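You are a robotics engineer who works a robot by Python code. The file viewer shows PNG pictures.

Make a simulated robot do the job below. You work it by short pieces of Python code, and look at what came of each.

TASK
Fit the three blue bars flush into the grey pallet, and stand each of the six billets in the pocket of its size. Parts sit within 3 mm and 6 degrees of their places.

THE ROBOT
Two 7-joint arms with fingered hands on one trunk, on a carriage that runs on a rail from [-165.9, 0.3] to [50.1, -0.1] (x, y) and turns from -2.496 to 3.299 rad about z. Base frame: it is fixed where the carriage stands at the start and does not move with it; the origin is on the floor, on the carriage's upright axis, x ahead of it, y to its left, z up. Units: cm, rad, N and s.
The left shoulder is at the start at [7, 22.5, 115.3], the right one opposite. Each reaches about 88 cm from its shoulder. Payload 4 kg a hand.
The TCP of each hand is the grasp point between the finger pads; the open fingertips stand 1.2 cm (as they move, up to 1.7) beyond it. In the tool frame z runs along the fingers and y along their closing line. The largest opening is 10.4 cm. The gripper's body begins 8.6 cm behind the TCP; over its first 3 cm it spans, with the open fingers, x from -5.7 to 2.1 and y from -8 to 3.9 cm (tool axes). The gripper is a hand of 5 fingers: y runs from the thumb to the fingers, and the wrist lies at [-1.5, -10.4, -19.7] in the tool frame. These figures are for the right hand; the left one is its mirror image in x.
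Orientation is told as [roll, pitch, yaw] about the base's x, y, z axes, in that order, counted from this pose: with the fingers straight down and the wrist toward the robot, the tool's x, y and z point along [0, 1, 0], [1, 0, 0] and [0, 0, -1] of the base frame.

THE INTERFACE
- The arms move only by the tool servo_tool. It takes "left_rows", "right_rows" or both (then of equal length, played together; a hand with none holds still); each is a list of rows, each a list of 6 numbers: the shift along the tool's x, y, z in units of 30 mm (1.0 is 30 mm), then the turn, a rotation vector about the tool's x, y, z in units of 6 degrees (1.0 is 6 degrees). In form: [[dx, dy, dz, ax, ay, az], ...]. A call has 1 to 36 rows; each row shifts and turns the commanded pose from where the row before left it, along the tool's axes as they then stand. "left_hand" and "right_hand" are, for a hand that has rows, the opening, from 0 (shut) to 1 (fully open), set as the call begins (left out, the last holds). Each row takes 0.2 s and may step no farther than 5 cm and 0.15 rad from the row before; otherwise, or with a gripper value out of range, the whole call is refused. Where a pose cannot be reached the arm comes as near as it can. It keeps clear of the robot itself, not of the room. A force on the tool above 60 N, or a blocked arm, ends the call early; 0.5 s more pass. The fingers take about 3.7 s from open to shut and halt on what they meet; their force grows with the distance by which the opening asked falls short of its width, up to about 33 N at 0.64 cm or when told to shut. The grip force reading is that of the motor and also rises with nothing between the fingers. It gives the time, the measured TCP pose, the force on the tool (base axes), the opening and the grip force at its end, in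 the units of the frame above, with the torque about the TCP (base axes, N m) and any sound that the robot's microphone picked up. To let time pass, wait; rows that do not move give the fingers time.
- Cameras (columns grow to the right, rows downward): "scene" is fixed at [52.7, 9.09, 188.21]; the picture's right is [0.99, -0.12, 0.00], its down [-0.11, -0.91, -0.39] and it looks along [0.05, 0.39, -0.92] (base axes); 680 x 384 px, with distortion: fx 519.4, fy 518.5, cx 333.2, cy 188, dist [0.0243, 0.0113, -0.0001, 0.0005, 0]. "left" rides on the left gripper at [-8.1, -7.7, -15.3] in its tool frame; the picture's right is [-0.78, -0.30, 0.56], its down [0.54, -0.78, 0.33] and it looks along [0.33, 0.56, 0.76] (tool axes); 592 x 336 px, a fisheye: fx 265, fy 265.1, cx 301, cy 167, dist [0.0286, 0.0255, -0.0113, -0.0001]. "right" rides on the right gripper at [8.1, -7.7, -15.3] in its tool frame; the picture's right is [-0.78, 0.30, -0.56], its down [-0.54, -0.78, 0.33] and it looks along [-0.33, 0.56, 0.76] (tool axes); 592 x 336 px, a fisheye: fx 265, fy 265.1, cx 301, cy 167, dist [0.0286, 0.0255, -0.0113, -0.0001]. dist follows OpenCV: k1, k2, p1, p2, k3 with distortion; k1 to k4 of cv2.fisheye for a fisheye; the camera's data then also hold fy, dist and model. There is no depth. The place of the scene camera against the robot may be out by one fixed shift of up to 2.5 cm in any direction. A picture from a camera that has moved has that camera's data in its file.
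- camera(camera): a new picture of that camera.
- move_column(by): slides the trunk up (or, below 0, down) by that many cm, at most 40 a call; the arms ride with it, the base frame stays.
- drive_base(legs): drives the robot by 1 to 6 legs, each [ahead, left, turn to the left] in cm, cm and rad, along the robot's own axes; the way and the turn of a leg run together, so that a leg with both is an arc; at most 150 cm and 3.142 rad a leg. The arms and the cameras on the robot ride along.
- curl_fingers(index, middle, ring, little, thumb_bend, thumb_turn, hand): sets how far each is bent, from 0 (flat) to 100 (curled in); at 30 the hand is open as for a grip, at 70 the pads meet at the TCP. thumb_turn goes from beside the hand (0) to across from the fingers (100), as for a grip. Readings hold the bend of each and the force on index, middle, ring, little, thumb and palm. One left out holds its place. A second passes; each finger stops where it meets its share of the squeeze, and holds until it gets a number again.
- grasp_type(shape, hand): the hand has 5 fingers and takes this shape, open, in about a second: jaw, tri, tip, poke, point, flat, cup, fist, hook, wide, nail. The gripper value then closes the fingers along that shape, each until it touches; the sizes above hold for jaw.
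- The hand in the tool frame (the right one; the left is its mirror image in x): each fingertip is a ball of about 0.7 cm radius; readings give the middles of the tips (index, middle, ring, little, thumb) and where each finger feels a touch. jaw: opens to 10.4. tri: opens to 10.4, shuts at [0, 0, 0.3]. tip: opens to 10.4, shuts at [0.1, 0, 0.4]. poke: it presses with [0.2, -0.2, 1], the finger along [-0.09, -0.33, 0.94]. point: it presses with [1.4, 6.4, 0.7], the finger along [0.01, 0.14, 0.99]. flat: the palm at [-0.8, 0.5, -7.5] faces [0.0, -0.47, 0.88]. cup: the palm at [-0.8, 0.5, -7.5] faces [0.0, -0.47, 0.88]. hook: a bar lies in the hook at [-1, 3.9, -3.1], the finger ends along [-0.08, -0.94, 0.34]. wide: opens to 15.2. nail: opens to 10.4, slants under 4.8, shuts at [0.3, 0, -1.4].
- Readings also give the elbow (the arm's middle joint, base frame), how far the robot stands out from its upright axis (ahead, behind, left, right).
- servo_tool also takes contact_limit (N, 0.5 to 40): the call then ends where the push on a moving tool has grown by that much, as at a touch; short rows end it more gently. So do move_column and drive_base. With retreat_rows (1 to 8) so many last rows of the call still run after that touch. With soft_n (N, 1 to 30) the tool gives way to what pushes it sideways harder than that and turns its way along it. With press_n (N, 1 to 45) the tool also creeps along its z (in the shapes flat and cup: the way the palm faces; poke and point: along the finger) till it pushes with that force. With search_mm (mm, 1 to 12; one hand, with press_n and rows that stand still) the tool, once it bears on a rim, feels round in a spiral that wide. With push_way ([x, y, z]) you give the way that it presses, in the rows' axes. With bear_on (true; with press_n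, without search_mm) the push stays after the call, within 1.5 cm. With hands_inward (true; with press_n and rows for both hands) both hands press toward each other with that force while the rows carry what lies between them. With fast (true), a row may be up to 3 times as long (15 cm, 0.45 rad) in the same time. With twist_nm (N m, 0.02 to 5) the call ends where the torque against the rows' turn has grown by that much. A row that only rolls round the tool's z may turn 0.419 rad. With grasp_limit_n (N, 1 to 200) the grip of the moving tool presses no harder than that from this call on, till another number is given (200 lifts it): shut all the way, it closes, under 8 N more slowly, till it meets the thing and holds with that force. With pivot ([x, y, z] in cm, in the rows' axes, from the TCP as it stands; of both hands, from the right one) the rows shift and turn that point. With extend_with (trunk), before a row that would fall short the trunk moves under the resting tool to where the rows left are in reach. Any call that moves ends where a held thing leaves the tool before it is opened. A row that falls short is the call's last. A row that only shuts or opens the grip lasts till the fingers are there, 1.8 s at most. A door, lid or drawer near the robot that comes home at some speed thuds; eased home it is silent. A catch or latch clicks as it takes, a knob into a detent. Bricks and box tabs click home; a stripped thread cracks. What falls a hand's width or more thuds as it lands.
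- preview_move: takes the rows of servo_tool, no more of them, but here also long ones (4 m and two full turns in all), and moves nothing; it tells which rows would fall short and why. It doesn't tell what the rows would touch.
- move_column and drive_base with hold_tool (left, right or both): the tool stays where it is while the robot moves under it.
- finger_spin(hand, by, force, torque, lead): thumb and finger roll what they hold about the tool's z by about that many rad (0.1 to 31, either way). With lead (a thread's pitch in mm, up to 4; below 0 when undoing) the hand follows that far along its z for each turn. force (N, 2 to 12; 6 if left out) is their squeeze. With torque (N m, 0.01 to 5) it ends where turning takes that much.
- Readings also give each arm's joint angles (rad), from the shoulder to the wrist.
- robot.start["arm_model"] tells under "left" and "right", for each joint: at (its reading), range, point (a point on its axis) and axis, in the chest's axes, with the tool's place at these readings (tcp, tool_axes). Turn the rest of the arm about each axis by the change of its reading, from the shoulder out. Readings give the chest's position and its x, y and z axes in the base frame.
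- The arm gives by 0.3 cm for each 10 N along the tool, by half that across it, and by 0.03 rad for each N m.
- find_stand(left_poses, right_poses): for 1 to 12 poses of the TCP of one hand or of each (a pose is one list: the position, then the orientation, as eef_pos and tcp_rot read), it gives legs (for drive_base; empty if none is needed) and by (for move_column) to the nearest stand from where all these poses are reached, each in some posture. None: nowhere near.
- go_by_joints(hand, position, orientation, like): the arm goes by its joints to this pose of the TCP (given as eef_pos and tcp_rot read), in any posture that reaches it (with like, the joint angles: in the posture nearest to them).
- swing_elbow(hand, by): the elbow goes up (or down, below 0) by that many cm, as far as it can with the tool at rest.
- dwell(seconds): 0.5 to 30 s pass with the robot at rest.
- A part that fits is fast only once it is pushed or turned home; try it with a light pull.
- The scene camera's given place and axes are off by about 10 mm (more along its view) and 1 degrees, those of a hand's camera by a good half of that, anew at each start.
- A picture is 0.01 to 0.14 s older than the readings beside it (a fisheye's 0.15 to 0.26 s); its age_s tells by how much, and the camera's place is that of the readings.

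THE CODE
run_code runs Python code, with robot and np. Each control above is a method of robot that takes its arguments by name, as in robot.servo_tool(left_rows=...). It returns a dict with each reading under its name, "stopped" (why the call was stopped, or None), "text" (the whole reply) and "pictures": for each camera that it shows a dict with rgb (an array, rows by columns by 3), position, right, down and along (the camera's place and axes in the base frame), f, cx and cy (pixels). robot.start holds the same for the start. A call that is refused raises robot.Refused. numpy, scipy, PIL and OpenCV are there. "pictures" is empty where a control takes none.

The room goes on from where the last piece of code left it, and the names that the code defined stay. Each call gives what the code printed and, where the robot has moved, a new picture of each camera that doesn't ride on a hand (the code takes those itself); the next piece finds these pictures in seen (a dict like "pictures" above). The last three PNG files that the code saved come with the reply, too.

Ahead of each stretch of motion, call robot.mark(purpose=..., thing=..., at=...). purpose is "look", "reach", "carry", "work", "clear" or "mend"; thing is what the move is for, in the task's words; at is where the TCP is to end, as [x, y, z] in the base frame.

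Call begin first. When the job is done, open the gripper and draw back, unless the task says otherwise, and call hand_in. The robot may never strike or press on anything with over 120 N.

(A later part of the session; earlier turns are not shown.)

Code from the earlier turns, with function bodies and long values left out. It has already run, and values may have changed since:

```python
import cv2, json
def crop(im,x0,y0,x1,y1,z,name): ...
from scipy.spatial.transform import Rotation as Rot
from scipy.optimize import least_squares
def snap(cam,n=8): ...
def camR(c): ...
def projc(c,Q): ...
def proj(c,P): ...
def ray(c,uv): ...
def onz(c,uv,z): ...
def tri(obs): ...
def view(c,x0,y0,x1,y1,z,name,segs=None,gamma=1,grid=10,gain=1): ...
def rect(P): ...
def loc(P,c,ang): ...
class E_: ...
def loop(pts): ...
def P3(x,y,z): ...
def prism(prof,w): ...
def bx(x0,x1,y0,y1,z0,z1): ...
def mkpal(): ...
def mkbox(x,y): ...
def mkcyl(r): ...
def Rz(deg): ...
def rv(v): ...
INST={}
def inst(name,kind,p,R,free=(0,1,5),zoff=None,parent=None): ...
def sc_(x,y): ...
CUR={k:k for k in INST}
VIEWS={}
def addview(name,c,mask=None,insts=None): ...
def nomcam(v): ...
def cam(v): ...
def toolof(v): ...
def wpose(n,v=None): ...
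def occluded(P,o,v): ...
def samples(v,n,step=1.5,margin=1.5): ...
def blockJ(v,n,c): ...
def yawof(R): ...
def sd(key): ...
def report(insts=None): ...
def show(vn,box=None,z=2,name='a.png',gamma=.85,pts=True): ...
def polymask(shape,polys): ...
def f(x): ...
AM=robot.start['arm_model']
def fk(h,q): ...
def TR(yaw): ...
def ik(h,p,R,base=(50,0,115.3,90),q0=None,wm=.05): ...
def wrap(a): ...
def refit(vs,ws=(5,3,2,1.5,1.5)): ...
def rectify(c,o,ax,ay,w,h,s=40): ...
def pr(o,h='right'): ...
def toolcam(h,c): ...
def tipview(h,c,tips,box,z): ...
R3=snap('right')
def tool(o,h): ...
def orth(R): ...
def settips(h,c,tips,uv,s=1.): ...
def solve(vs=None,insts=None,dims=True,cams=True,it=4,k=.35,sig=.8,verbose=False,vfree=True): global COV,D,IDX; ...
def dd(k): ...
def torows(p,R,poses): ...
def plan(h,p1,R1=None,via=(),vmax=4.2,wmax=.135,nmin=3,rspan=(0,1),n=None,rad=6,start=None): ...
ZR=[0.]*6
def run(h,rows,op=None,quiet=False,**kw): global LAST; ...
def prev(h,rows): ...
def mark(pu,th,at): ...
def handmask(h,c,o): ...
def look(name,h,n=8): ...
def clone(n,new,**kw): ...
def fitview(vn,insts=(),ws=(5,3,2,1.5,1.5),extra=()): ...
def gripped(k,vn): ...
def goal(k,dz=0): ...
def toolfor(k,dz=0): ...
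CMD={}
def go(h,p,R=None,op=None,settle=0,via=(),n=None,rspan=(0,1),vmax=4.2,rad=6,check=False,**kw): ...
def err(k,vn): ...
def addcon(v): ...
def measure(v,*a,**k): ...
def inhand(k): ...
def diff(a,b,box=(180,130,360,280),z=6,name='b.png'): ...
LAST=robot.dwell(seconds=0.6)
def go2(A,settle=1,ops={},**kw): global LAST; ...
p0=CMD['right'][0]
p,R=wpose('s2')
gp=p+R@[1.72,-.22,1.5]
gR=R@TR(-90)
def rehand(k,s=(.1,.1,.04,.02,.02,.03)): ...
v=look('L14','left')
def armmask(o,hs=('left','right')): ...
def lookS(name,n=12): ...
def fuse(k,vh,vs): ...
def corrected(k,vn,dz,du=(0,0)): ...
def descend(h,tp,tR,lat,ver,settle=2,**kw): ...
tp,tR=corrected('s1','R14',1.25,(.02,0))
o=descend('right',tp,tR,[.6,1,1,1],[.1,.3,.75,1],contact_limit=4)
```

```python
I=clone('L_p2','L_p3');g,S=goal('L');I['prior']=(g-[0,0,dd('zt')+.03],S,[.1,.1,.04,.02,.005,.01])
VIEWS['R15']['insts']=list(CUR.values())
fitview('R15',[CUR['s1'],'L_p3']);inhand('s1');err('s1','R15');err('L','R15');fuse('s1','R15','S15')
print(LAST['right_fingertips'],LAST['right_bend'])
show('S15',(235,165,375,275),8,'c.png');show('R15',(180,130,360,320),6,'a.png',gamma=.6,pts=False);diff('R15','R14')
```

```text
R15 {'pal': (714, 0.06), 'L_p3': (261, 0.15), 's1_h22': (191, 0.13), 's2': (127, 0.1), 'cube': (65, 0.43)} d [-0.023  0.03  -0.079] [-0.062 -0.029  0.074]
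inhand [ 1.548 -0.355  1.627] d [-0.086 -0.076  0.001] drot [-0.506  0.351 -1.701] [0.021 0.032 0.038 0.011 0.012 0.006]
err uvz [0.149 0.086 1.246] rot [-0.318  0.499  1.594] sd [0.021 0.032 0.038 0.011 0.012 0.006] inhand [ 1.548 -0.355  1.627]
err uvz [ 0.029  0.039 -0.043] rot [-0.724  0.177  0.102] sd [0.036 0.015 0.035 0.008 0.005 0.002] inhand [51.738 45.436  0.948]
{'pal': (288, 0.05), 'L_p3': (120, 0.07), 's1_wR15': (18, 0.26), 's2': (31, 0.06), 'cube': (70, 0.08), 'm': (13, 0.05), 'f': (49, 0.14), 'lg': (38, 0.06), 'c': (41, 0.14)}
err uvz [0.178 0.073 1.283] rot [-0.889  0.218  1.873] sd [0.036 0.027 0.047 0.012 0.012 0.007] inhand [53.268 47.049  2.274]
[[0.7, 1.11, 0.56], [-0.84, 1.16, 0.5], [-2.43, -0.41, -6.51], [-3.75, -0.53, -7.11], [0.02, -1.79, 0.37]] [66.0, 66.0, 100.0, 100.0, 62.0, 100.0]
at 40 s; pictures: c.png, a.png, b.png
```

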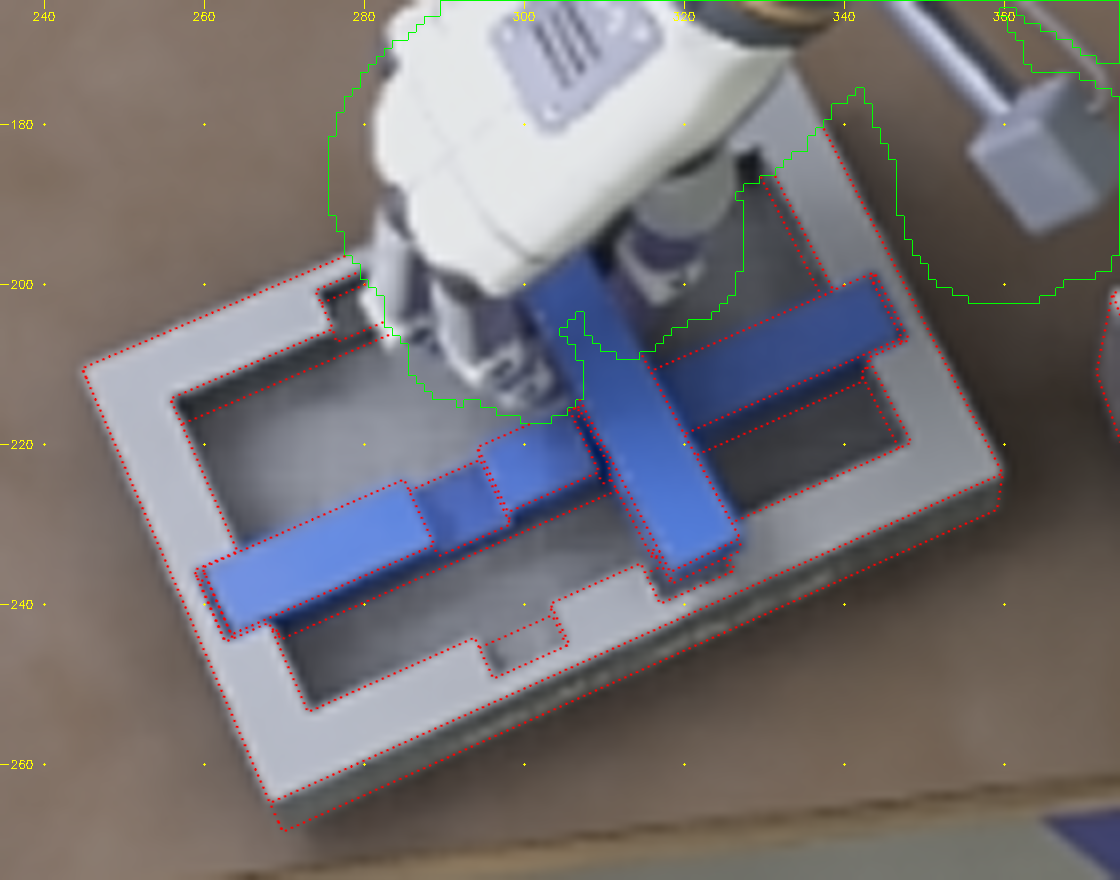

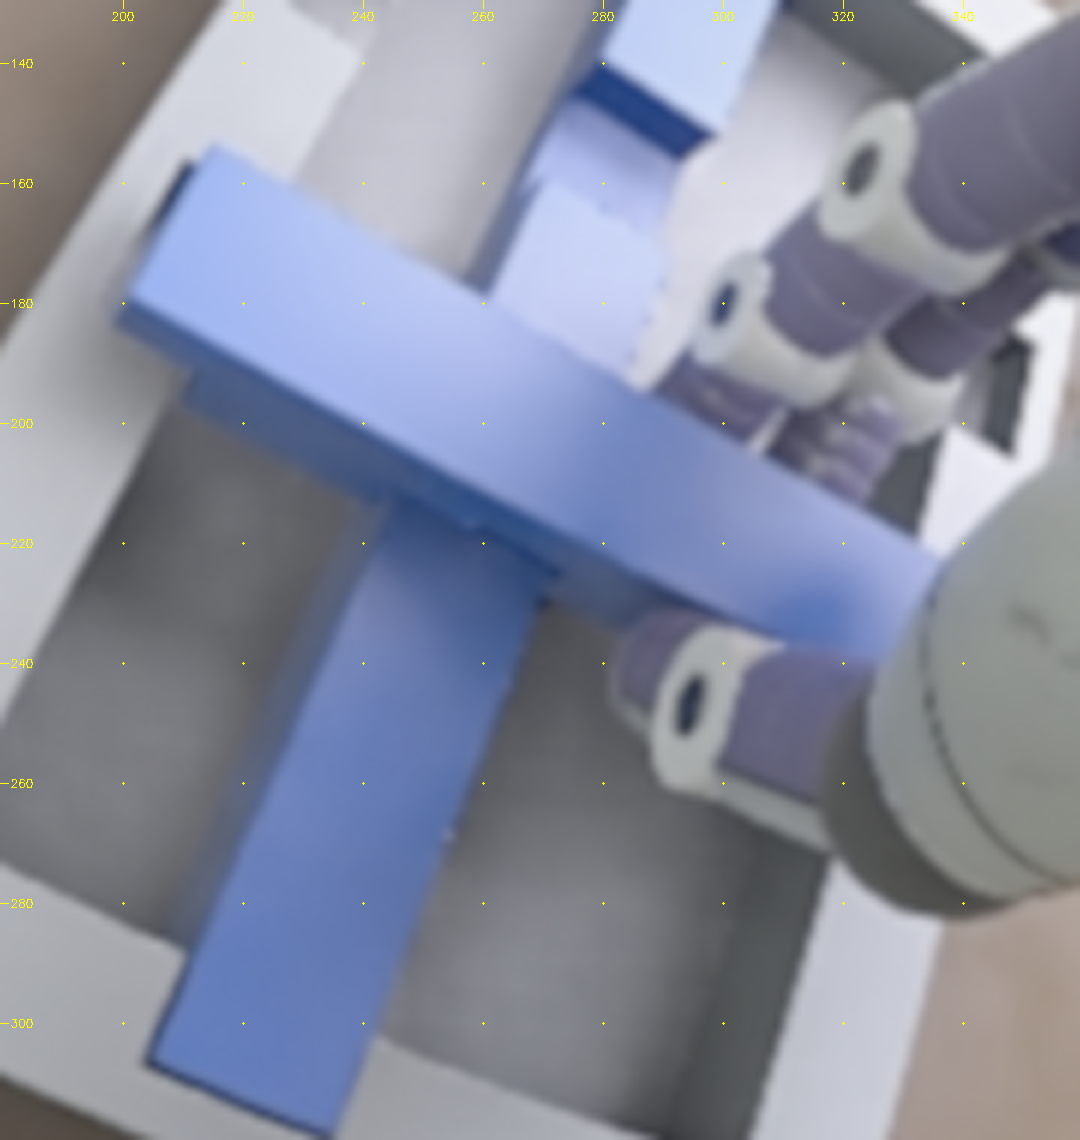

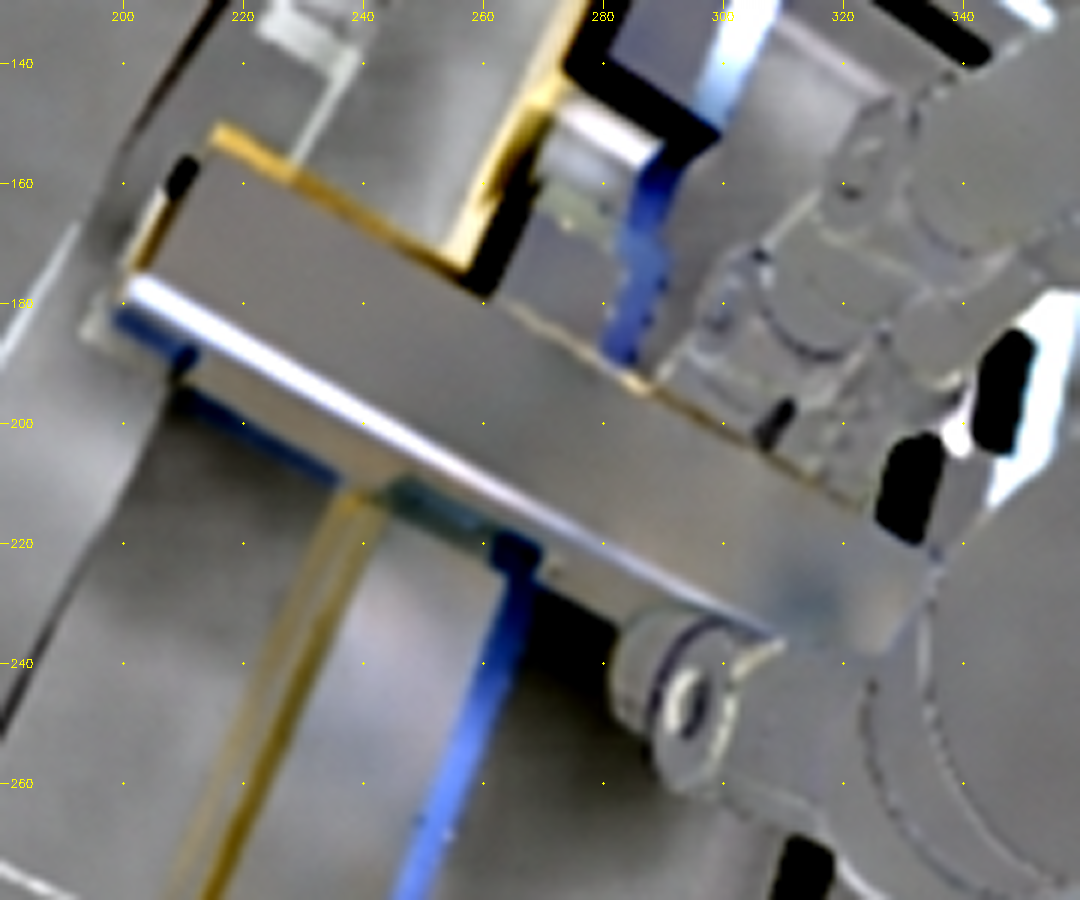

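```python
mark('work','short blue bar',toolfor('s1')[0])
tp,tR=corrected('s1','R15',.72,(.03,0));tR=rv(wpose('pal')[1]@np.radians([-.3,0,.4]))@tR
o=descend('right',tp,tR,[.7,1,1,1],[0,.2,.6,1],contact_limit=4)
rehand('s1');look('R16','right');fitview('R16',[CUR['s1'],'L_p3']);inhand('s1');err('s1','R16');fuse('s1','R16','S16')
show('R16',(180,130,360,280),7,'a.png',gamma=.7)
```

```text
t 41.0 stop None | pos [52.27, 48.47, 85.37] rot [   3.15   -2.29 -162.03] F [1.0, 0.4, 0.9] T [-0.01, -0.01, -0.02] open 1.2 gf 12.4 ff [7.3, 4.3, 0.0, 0.0, 13.1, 0.1]
    {'left_mean force': [-0.19, 0.32, 0.05], 'right_mean force': [0.48, 0.61, 0.19], 'right_touch': [[0.83, 0.75, 0.42], [-0.97, 0.69, 0.42], None, None, [0.03, -1.26, 0.24]], "right joints allow a turn about the tool's z of": [3.491, -2.269]}
R16 {'pal': (699, 0.05), 'L_p3': (299, 0.15), 's1_h25': (171, 0.1), 's2': (127, 0.1), 'cube': (34, 0.55)} d [ 0.025  0.087 -0.06 ] [-0.047  0.01  -0.04 ]
inhand [ 1.592 -0.37   1.591] d [0.029 0.013 0.002] drot [0.424 0.134 0.628] [0.033 0.033 0.038 0.012 0.015 0.007]
err uvz [ 0.032 -0.002  0.782] rot [-0.498 -0.481  0.045] sd [0.033 0.033 0.038 0.012 0.015 0.007] inhand [ 1.592 -0.37   1.591]
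{'pal': (286, 0.05), 'L_p3': (128, 0.07), 's1_wR16': (29, 0.16), 's2': (32, 0.06), 'cube': (71, 0.08), 'm': (12, 0.06), 'f': (49, 0.14), 'lg': (39, 0.09), 'c': (41, 0.13)}
err uvz [ 0.054 -0.025  0.801] rot [-1.037 -0.843  0.332] sd [0.036 0.039 0.046 0.015 0.013 0.008] inhand [53.181 46.917  1.792]
at 41 s; pictures: scene, a.png
```

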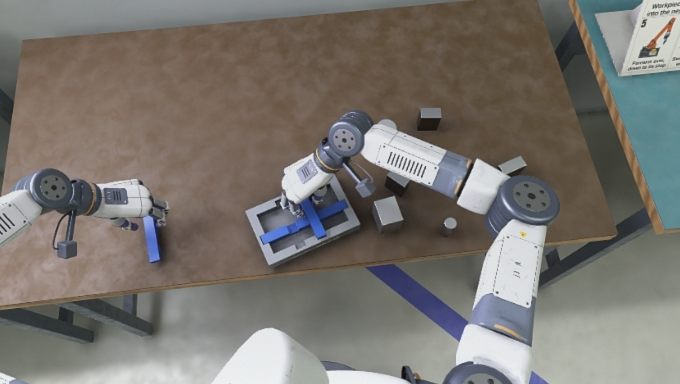

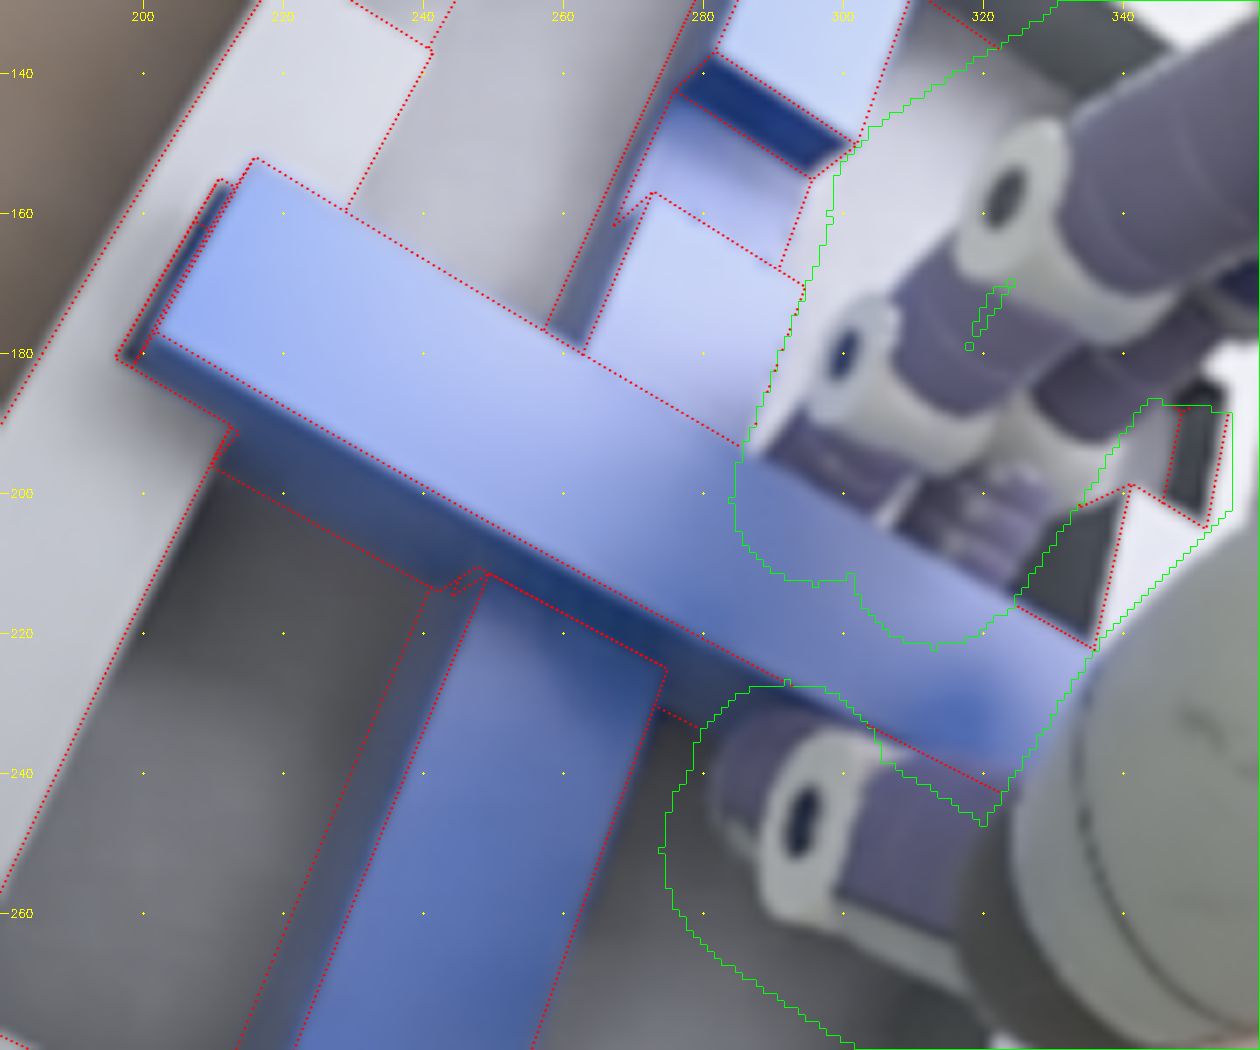

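```python
p0,R0_=CMD['right'];tp=p0+wpose('pal')[1]@[0,0.01,-.82]
o=descend('right',tp,R0_,[1,1,1,1],[.25,.55,.85,1],contact_limit=5)
print(o.get('right_touch'))
rehand('s1',(.1,.1,.08,.02,.03,.03));look('R17','right');fitview('R17',[CUR['s1'],'L_p3']);inhand('s1');err('s1','R17');fuse('s1','R17','S17')
show('R17',(180,130,360,280),7,'a.png',gamma=.7)
```

```text
t 42.4 stop None | pos [52.27, 48.42, 84.46] rot [   3.15   -2.29 -162.03] F [0.0, 0.3, 0.5] T [0.05, 0.0, -0.05] open 1.2 gf 12.2 ff [7.8, 4.7, 0.1, 0.0, 12.8, 0.1]
    {'left_mean force': [0.0, -0.02, -0.34], 'right_mean force': [0.24, 0.74, 0.53], 'right_touch': [[0.87, 0.72, 0.42], [-0.92, 0.7, 0.34], None, None, [0.06, -1.34, 0.28]], "right joints allow a turn about the tool's z of": [3.491, -2.269]}
[[0.87, 0.72, 0.42], [-0.92, 0.7, 0.34], None, None, [0.06, -1.34, 0.28]]
R17 {'pal': (722, 0.06), 'L_p3': (302, 0.11), 's1_h27': (118, 0.16), 's2': (122, 0.08), 'cube': (28, 0.51)} d [-0.032  0.101 -0.072] [-0.048 -0.002  0.009]
inhand [ 1.615 -0.386  1.577] d [-0.     0.006  0.005] drot [ 0.05  -0.191 -0.004] [0.1   0.045 0.068 0.013 0.023 0.011]
err uvz [ 0.021 -0.06   0.029] rot [-0.784 -0.884  0.321] sd [0.1   0.045 0.068 0.013 0.023 0.011] inhand [ 1.615 -0.386  1.577]
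{'pal': (286, 0.06), 'L_p3': (130, 0.06), 's1_wR17': (22, 0.36), 's2': (31, 0.07), 'cube': (70, 0.08), 'm': (10, 0.06), 'f': (49, 0.14), 'lg': (43, 0.07), 'C': (8, 0.04), 'c': (41, 0.12)}
err uvz [ 0.017 -0.063  0.019] rot [-0.666 -0.913  0.274] sd [0.103 0.285 0.051 0.016 0.014 0.009] inhand [53.158 46.869  1.011]
at 42 s; pictures: scene, a.png
```

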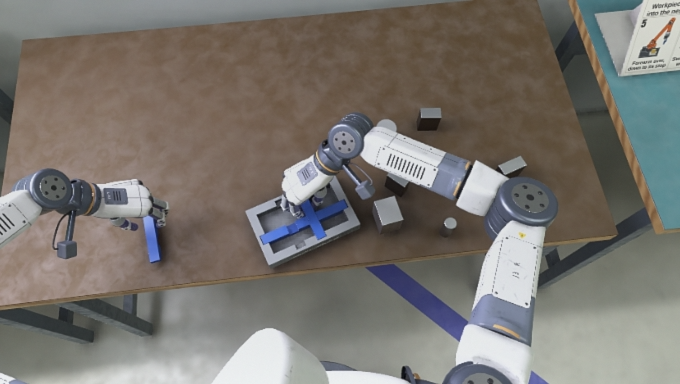

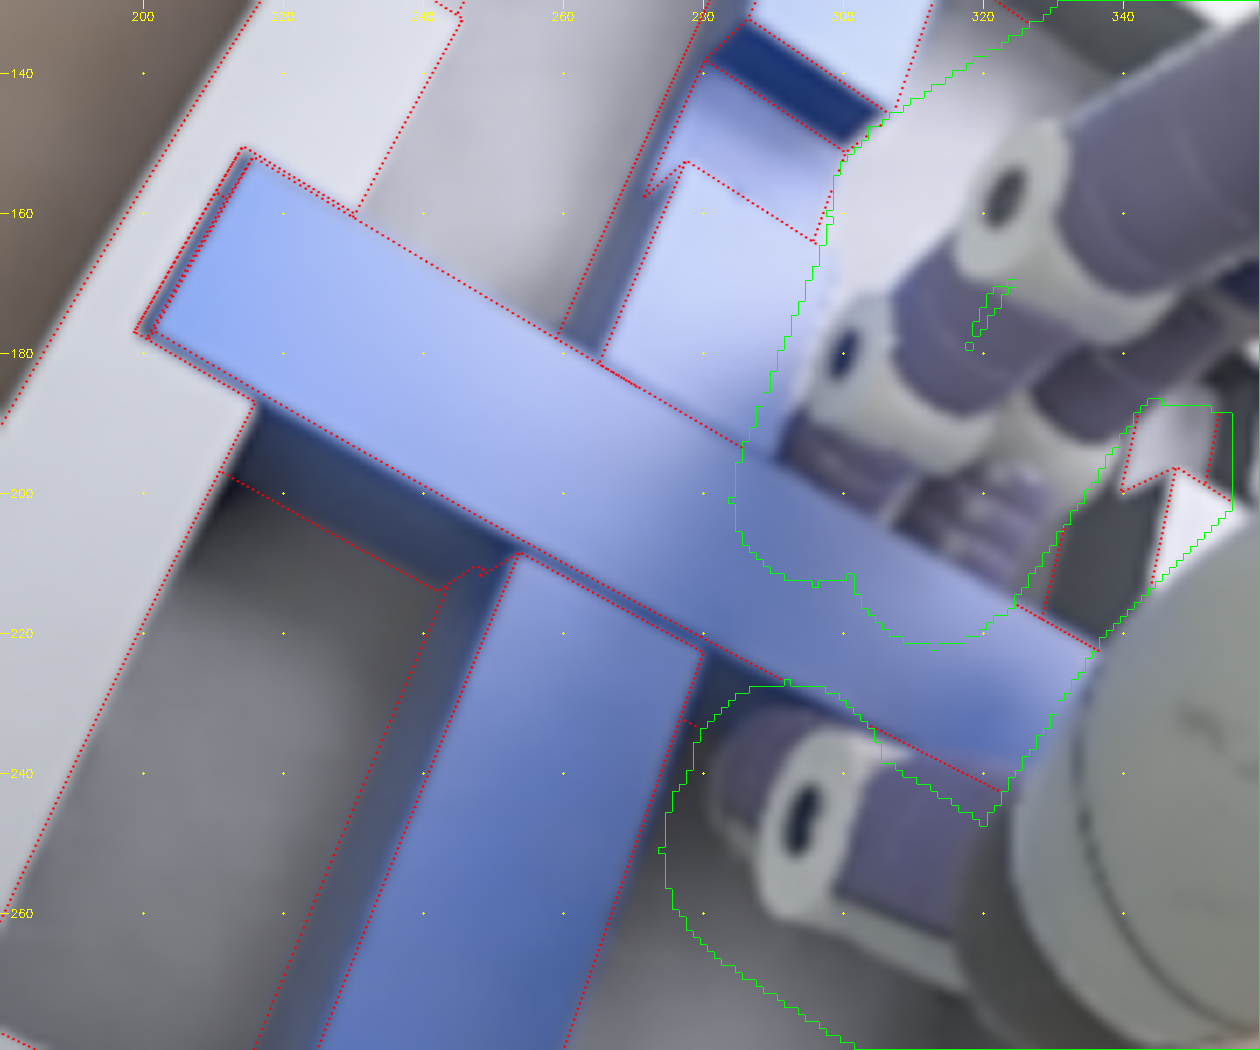

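```python
tc=toolcam('right',R3)
def onx(uv,x):
    d=ray(tc,uv)[0];return tc['position']+d*(x-tc['position'][0])/d[0]
print('ring R3',onx((370,177),-1.7),onx((349.5,207),-1.7),'R4',onx((368,190),-1.7),'R5',onx((367.5,193),-1.7))
print('index R5',onx((323.5,155),1.7),onx((300.5,177.5),1.7),'R4',onx((329.5,141),1.6),onx((307.7,161),1.6))
print('thumb R5',onx((294.5,245),.9),'R4',onx((289,264),.9),'R3',onx((280.5,287.5),.9))
p,R=wpose('pal')
for k in('C','m','cube','f','c','lg'): print(k,wpose(k)[0],yawof(INST[k]['R']),goal(k)[0],R.T@(goal(k)[0]-p))
view(VIEWS['R17']['c'],340,0,560,130,5,'a.png')
view(VIEWS['S17']['c'],260,95,400,245,7,'b.png')
```

```text
ring R3 [-1.7    3.126 -4.041] [-1.7    1.141 -2.601] R4 [-1.7    2.049 -4.088] R5 [-1.7    1.811 -4.096]
index R5 [ 1.7    3.064 -3.044] [ 1.7    2.029 -0.934] R4 [ 1.6    4.401 -3.048] [ 1.6    3.598 -0.883]
thumb R5 [ 0.9   -2.724 -1.74 ] R4 [ 0.9   -3.945 -1.859] R3 [ 0.9   -5.38  -1.825]
C [71.511 63.812 81.988] 0.0 [44.825 46.58  82.909] [-6.158  2.322  0.922]
m [72.348 51.938 81.988] -44.49650449394421 [50.175 48.382 82.909] [-0.512  2.322  0.922]
cube [69.006 44.792 81.988] 99.94213393543698 [56.011 50.346 82.909] [5.645 2.322 0.922]
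f [81.888 66.481 81.988] -5.923961360291964 [46.628 41.224 82.909] [-6.158 -3.329  0.922]
c [80.995 40.696 81.988] 0.0 [51.978 43.026 82.909] [-0.512 -3.329  0.922]
lg [96.555 51.892 81.988] 18.995303275276985 [57.814 44.991 82.909] [ 5.645 -3.329  0.922]
at 42 s; pictures: a.png, b.png
```

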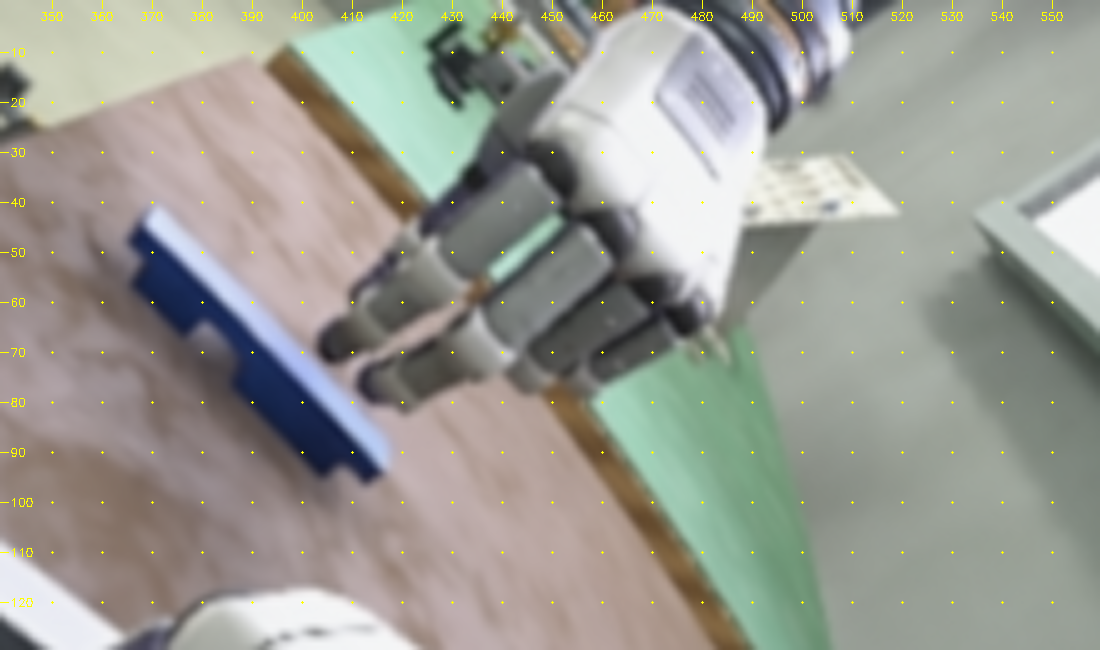

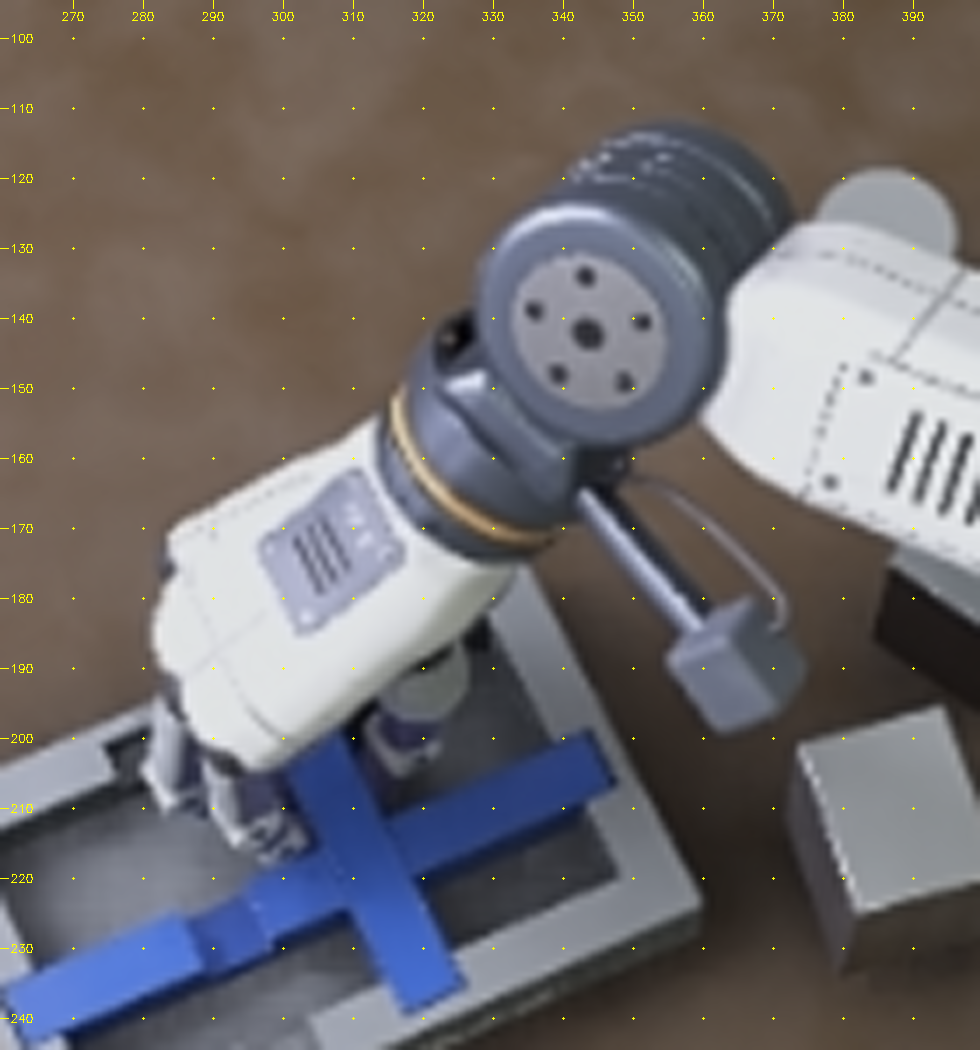

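```python
def placed(k,s=(.06,.06,.03,.004,.004,.01)):
    g,S=goal(k);n=k+'_placed';inst(n,k,g-[0,0,dd('zt')+(.04 if k in('L','s1','s2') else 0)],S,free=range(6) if k not in('C','c') else range(5));CUR[k]=n;I=INST[n];I['prior']=(I['p'].copy(),S,list(s))
p0,R0_=CMD['right']
mark('clear','short blue bar',p0)
o=run('right',[ZR],op=3.2);placed('s1')
p,R=wpose('lg');gp=p+R@[0,.2,dd('h')-1.25];gR=R@TR(90)
lp,lR=wpose('s2');lgp=lp+lR@[1.8,-.22,1.48];lgR=lR@TR(-90)
cp,cR=toolof(VIEWS['L14']);lgp=lgp+.6*(CMD['left'][0]-cp);print(CMD['left'][0]-cp)
mark('reach','long flat billet and second short blue bar',gp)
o=go2(dict(right=dict(p1=gp+[0,0,3.5],R1=gR,via=[p0+[0,0,9],gp+[0,0,8]],rspan=(.12,.9),rad=5),left=dict(p1=lgp,R1=lgR)),ops=dict(right=4.0),settle=1)
look('L18','left')['skip']=('cube','m','c','lg','f');fitview('L18',[]);print(lR.T@(toolof(VIEWS['L18'])[0]-lp))
look('R18','right');fitview('R18',[]);print(R.T@(toolof(VIEWS['R18'])[0]-p))
lookS('S18');fitview('S18',[CUR['s1'],CUR['L']],ws=(2,1.5));err('s1','S18')
mark('reach','second short blue bar',lgp)
o=run('left',[ZR],op=0,grasp_limit_n=11);print(o['left_fingertips'])
look('L19','left')['skip']=('cube','m','c','lg','f');gripped('s2','L19')
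show('L19',(240,130,420,280),6,'a.png',gamma=.7);show('R18',None,2,'b.png');show('S18',(235,165,375,275),8,'c.png',pts=False)
```

```text
t 43.8 stop None | pos [52.32, 48.35, 84.46] rot [   3.15   -2.29 -162.03] F [-0.5, -0.2, 0.3] T [0.0, -0.03, -0.01] open 3.27 gf 0.0 ff [0.0, 0.1, 0.1, 0.0, 0.0, 0.0]
    {'left_mean force': [0.13, -0.23, -0.01], 'right_mean force': [-0.23, 0.21, 0.69], "right joints allow a turn about the tool's z of": [3.491, -2.269]}
[-0.084  0.173 -0.007]
t 47.8 stop None | pos [96.69, 52.34, 89.93] rot [ -0.06   0.11 108.98] F [0.2, 0.0, -0.5] T [-0.01, 0.02, -0.01] open 3.91 gf 0.0 ff [0.0, 0.1, 0.0, 0.0, 0.0, 0.0]
    {"left joints allow a turn about the tool's z of": [0.873, -1.047], "right joints allow a turn about the tool's z of": [3.142, -2.618]}
   off [ 0.2    0.259 -0.147] [-0.09  -0.091 -0.019] 17
t 47.8 stop None | pos [19.77, 48.2, 83.41] rot [-0.17  0.    9.57] F [0.0, 0.1, 0.1] T [-0.02, -0.01, 0.02] open 3.41 gf 0.0 ff [0.1, 0.0, 0.0, 0.1, 0.1, 0.0]
    {"left joints allow a turn about the tool's z of": [0.873, -1.047], "right joints allow a turn about the tool's z of": [3.142, -2.618]}
   off [ 0.037 -0.173 -0.054] [-0.17  -0.028  0.114] 17
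L18 {'pal': (202, 0.11), 'L_p3': (13, 0.11), 's1_placed': (46, 0.14), 's2': (245, 0.15), 'C': (32, 0.49)} d [ 0.012 -0.089 -0.108] [ 0.015 -0.005  0.021]
[ 1.659 -0.236  1.451]
R18 {'cube': (68, 0.11), 'm': (126, 0.19), 'f': (126, 0.09), 'lg': (177, 0.22), 'C': (26, 0.13), 'c': (90, 0.64)} d [ 0.088 -0.117  0.057] [ 0.043 -0.038 -0.006]
[0.168 0.551 8.074]
S18 {'pal': (375, 0.06), 'L_p3': (135, 0.06), 's1_placed': (39, 0.11), 's2': (20, 0.07), 'cube': (69, 0.07), 'm': (45, 0.04), 'f': (49, 0.14), 'lg': (54, 0.12), 'C': (41, 0.1), 'c': (44, 0.11)} d [0. 0. 0.] [0. 0. 0.]
err uvz [-0.018 -0.    -0.04 ] rot [-0.001 -0.009  0.027] sd [0.034 0.058 0.03  0.004 0.004 0.007] inhand [53.105 46.918  0.951]
t 49.6 stop None | pos [19.77, 48.21, 83.42] rot [-0.17  0.    9.57] F [0.5, 0.6, 0.2] T [0.01, -0.03, 0.02] open 1.48 gf 11.1 ff [5.7, 4.8, 0.1, 0.0, 10.3, 0.1]
    {'left_mean force': [0.05, 0.14, 0.38], 'left_touch': [[-0.89, 1.07, 0.46], [0.95, 1.07, 0.39], None, None, [-0.07, -1.04, 0.36]], 'right_mean force': [-0.01, -0.1, 0.04], "left joints allow a turn about the tool's z of": [0.873, -1.047]}
[[-0.88, 1.4, 0.42], [0.83, 1.64, 0.41], [2.47, -0.72, -6.05], [3.63, -0.74, -6.65], [-0.01, -1.51, 0.38]]
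L19 {'pal': (201, 0.1), 'L_p3': (12, 0.11), 's1_placed': (46, 0.13), 's2_gL19': (185, 0.09), 'C': (33, 0.42)} d [ 0.008 -0.072 -0.081] [0.027 0.004 0.03 ]
moved by [0.134 0.035 0.   ] -3.4051618500248395
in hand [-1.671 -0.108  1.448] [-179.958    0.259    3.379]
at 50 s; pictures: scene, a.png, b.png, c.png
```

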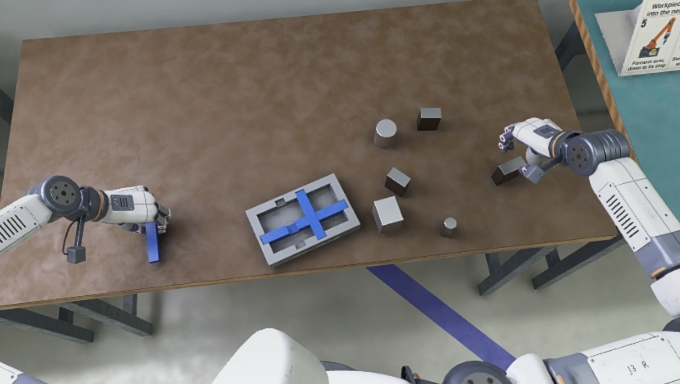

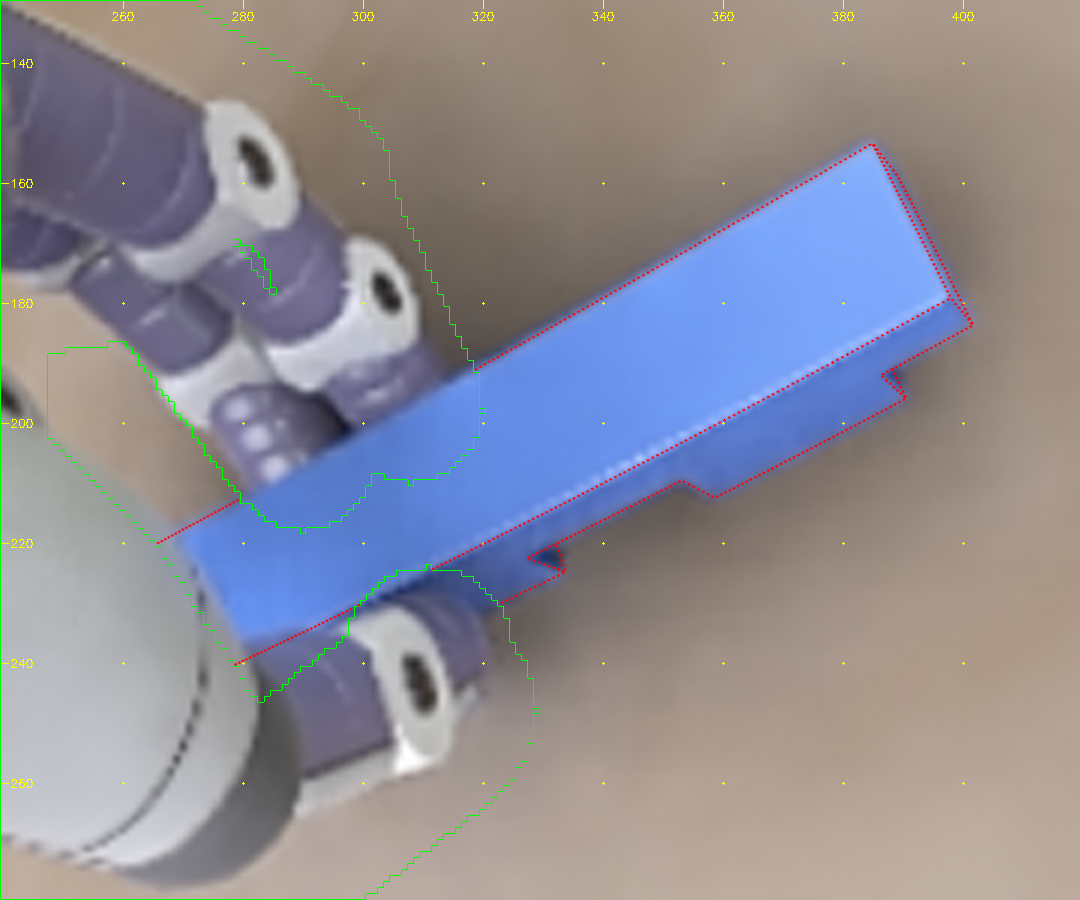

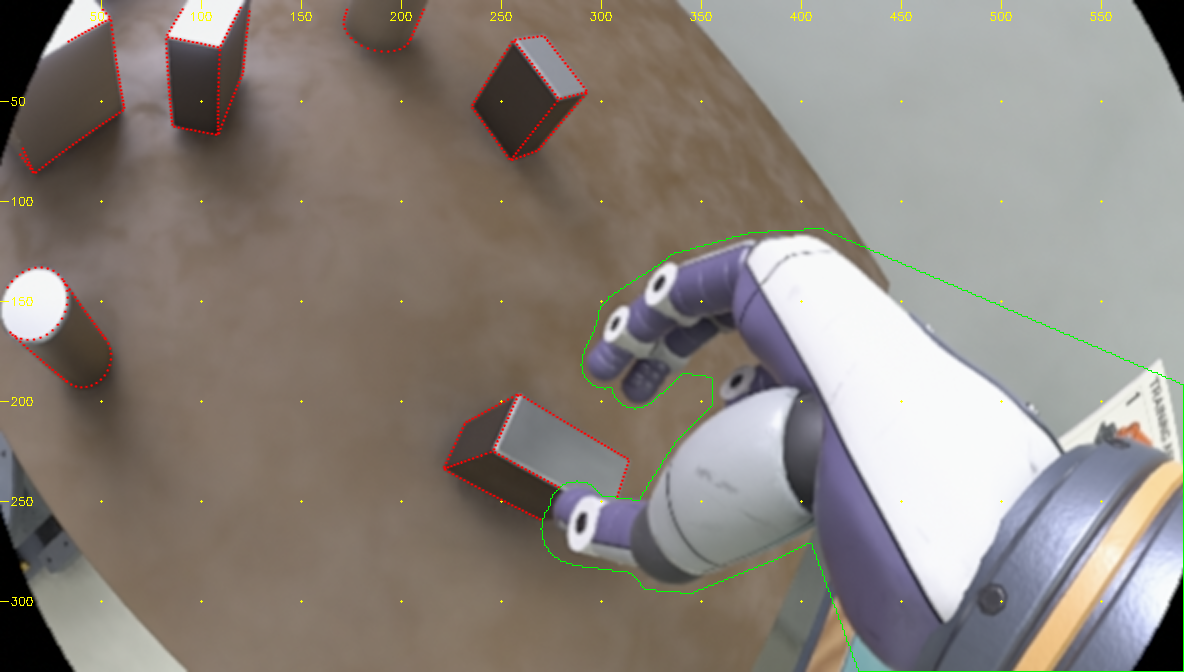

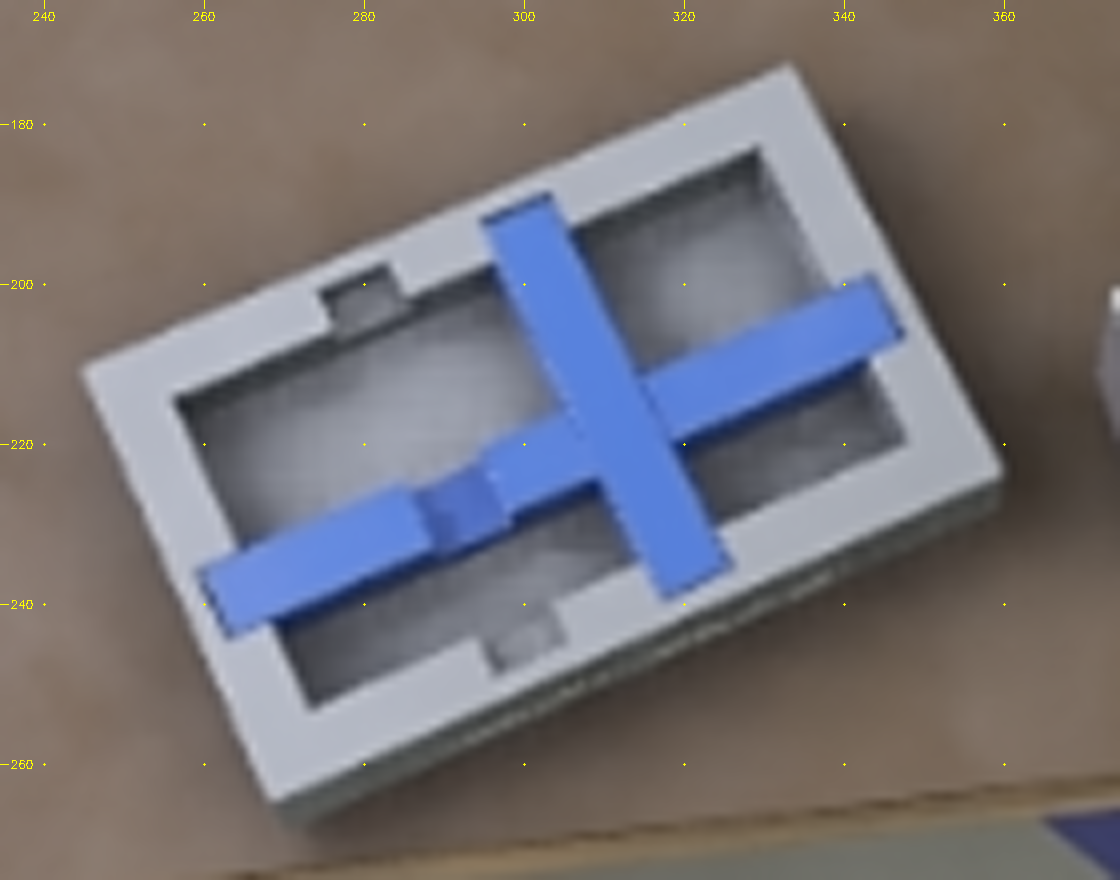

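```python
rehand('s2',(.15,.15,.05,.03,.03,.06));I=INST[CUR['s2']];I['R']=rv(np.radians([.5,2.3,0]))@I['R'];I['prior']=(I['p'].copy()+[0,0,.02],I['R'].copy(),I['prior'][2])
tp,tR=toolfor('s2',2.35);p0=CMD['left'][0]
mark('carry','second short blue bar',toolfor('s2')[0])
o=go('left',tp,tR,via=[p0+[0,0,5.5],tp+[0,0,2.5]],rspan=(.1,.9),vmax=3.4,rad=3.5,settle=2,check=True)
print(o.get('left_touch'))
v=look('L20','left');v['skip']=('lg',);fitview('L20',[CUR['s2'],CUR['L'],CUR['s1']],ws=(7,5,3,2,1.5,1.5));inhand('s2');err('s2','L20')
VIEWS['L18']['skip']+=('C',);VIEWS['L19']['skip']+=('C',)
refit(['L18','L19','L20','R18','S18'],(1.5,));report(['pal','lg','cube','m','f','c','C']);err('s2','L20')
fuse('s2','L20','S20')
show('L20',(170,20,510,336),3.6,'a.png',gamma=.8);show('S20',(235,165,375,275),8,'b.png')
```

```text
Traceback (most recent call last):
  File "code35", line 5, in <module>
    o=go('left',tp,tR,via=[p0+[0,0,5.5],tp+[0,0,2.5]],rspan=(.1,.9),vmax=3.4,rad=3.5,settle=2,check=True)
  File "code17", line 30, in go
    if not t.startswith('every row is in reach'): raise RuntimeError(t)
                                                  ^^^^^^^^^^^^^^^^^^^^^
RuntimeError: left hand would fall short: row 11, 12, 13 (row 11: joint 1, 2 at its end (1 is at the shoulder); short by 2.5 cm and 0.017 rad; another posture of the arm reaches the last pose; with extend_with the robot looks for a place from which the rows are in reach)
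left fingertips at the last pose, as now bent (base frame): [[49.8, 46.7, 86.3], [49.3, 48.3, 86.3], [46.4, 49.3, 92.7], [45.9, 50.3, 93.2], [46.8, 46.4, 86.4]]
at 50 s; pictures: scene
```

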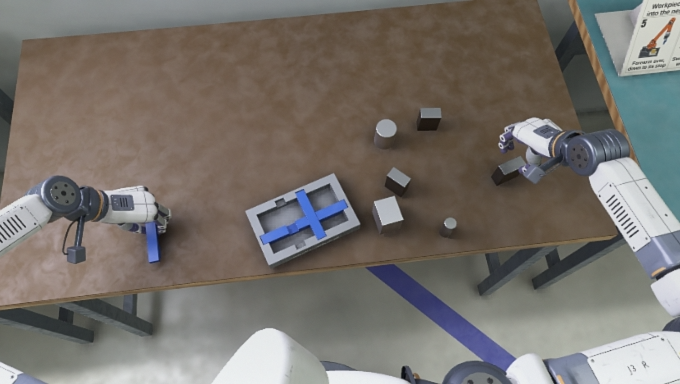

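```python
q=np.array(LAST['left_joint angles']);print(q,LAST['left_elbow'])
base=(48.78,-.1,115.33,89.6)
def ike(h,p,R,ez,q0):
    m=AM[h];rg=np.array(m['range']);Rb=Rz(base[3]);pl=Rb.T@(np.array(p)-base[:3]);Rl=Rb.T@R
    def f(q):
        a,B,J,_=fk(h,q);return np.r_[(a-pl),30*Rot.from_matrix(B@Rl.T).as_rotvec(),.1*(J[3][2]+base[2]-ez)]
    s=least_squares(f,q0,bounds=(rg[:,0],rg[:,1]));return s.x,np.linalg.norm(s.fun[:6]).round(2),Rb@fk(h,s.x)[2][3]+base[:3]
qq=q
for dz in(0,-3,-6,-9,-12,-15):
    qq,er,el=ike('left',*CMD['left'],LAST['left_elbow'][2]+dz,qq);print(dz,qq,er,el)
print(ike('left',tp,tR,106,[1.28,.54,-1.48,1.61,1.84,-1.11,-.97]))
for via in([p0+[0,0,5.5],(p0+tp)/2+[0,8,4],tp+[0,0,2.5]],[p0+[0,0,5.5],(p0+tp)/2+[0,14,4],tp+[0,0,2.5]],[p0+[0,0,3],tp+[-12,0,1],tp+[0,0,1]]):
    for vm in(3.4,2):
        print(prev('left',plan('left',tp,tR,via=via,rspan=(.1,.9),vmax=vm,rad=5,start=CMD['left']))[:150])
```

```text
[-1.166  2.079  0.635  1.719  2.506 -0.702 -1.428] [-2.82, 24.25, 120.73]
Traceback (most recent call last):
  File "code36", line 11, in <module>
    qq,er,el=ike('left',*CMD['left'],LAST['left_elbow'][2]+dz,qq);print(dz,qq,er,el)
             ~~~^^^^^^^^^^^^^^^^^^^^^^^^^^^^^^^^^^^^^^^^^^^^^^^^^
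  File "code36", line 8, in ike
    s=least_squares(f,q0,bounds=(rg[:,0],rg[:,1]));return s.x,np.linalg.norm(s.fun[:6]).round(2),Rb@fk(h,s.x)[2][3]+base[:3]
ValueError: Initial guess is outside of provided bounds
at 50 s; pictures: none, as the robot has not moved
```

```python
rg=np.array(AM['left']['range']);qq=np.clip(q,rg[:,0]+1e-3,rg[:,1]-1e-3)
for dz in range(0,-27,-2):
    qq,er,el=ike('left',*CMD['left'],LAST['left_elbow'][2]+dz,qq);print(dz,qq,er,el)
print(ike('left',tp,tR,106,[1.28,.54,-1.48,1.61,1.84,-1.11,-.97]))
```

```text
0 [-1.152  2.09   0.614  1.719  2.527 -0.691 -1.446] 0.0 [ -2.498  24.252 121.113]
-2 [-1.152  2.089  0.614  1.72   2.526 -0.692 -1.445] 0.01 [ -2.511  24.233 121.105]
-4 [-1.152  2.089  0.614  1.72   2.525 -0.692 -1.445] 0.03 [ -2.524  24.214 121.097]
-6 [-1.152  2.088  0.615  1.721  2.524 -0.692 -1.444] 0.04 [ -2.536  24.196 121.089]
-8 [-1.152  2.087  0.615  1.721  2.523 -0.692 -1.443] 0.05 [ -2.549  24.177 121.082]
-10 [-1.152  2.087  0.616  1.722  2.522 -0.692 -1.443] 0.06 [ -2.562  24.158 121.074]
-12 [-1.152  2.086  0.616  1.722  2.521 -0.692 -1.442] 0.08 [ -2.574  24.14  121.066]
-14 [-1.152  2.085  0.617  1.722  2.52  -0.692 -1.442] 0.09 [ -2.587  24.121 121.058]
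-16 [-1.152  2.084  0.617  1.723  2.519 -0.692 -1.441] 0.1 [ -2.599  24.102 121.051]
-18 [-1.152  2.084  0.618  1.723  2.518 -0.692 -1.44 ] 0.11 [ -2.612  24.084 121.043]
-20 [-1.152  2.083  0.618  1.724  2.517 -0.692 -1.44 ] 0.13 [ -2.624  24.065 121.035]
-22 [-1.152  2.082  0.618  1.724  2.516 -0.692 -1.439] 0.14 [ -2.637  24.047 121.027]
-24 [-1.152  2.081  0.619  1.725  2.515 -0.692 -1.438] 0.15 [ -2.649  24.028 121.019]
-26 [-1.152  2.081  0.619  1.725  2.515 -0.692 -1.438] 0.16 [ -2.661  24.009 121.012]
(array([ 1.224,  0.652, -1.433,  1.932,  1.273, -0.94 ,  0.097]), np.float64(0.0), array([  7.469,  33.841, 106.   ]))
at 50 s; pictures: none, as the robot has not moved
```

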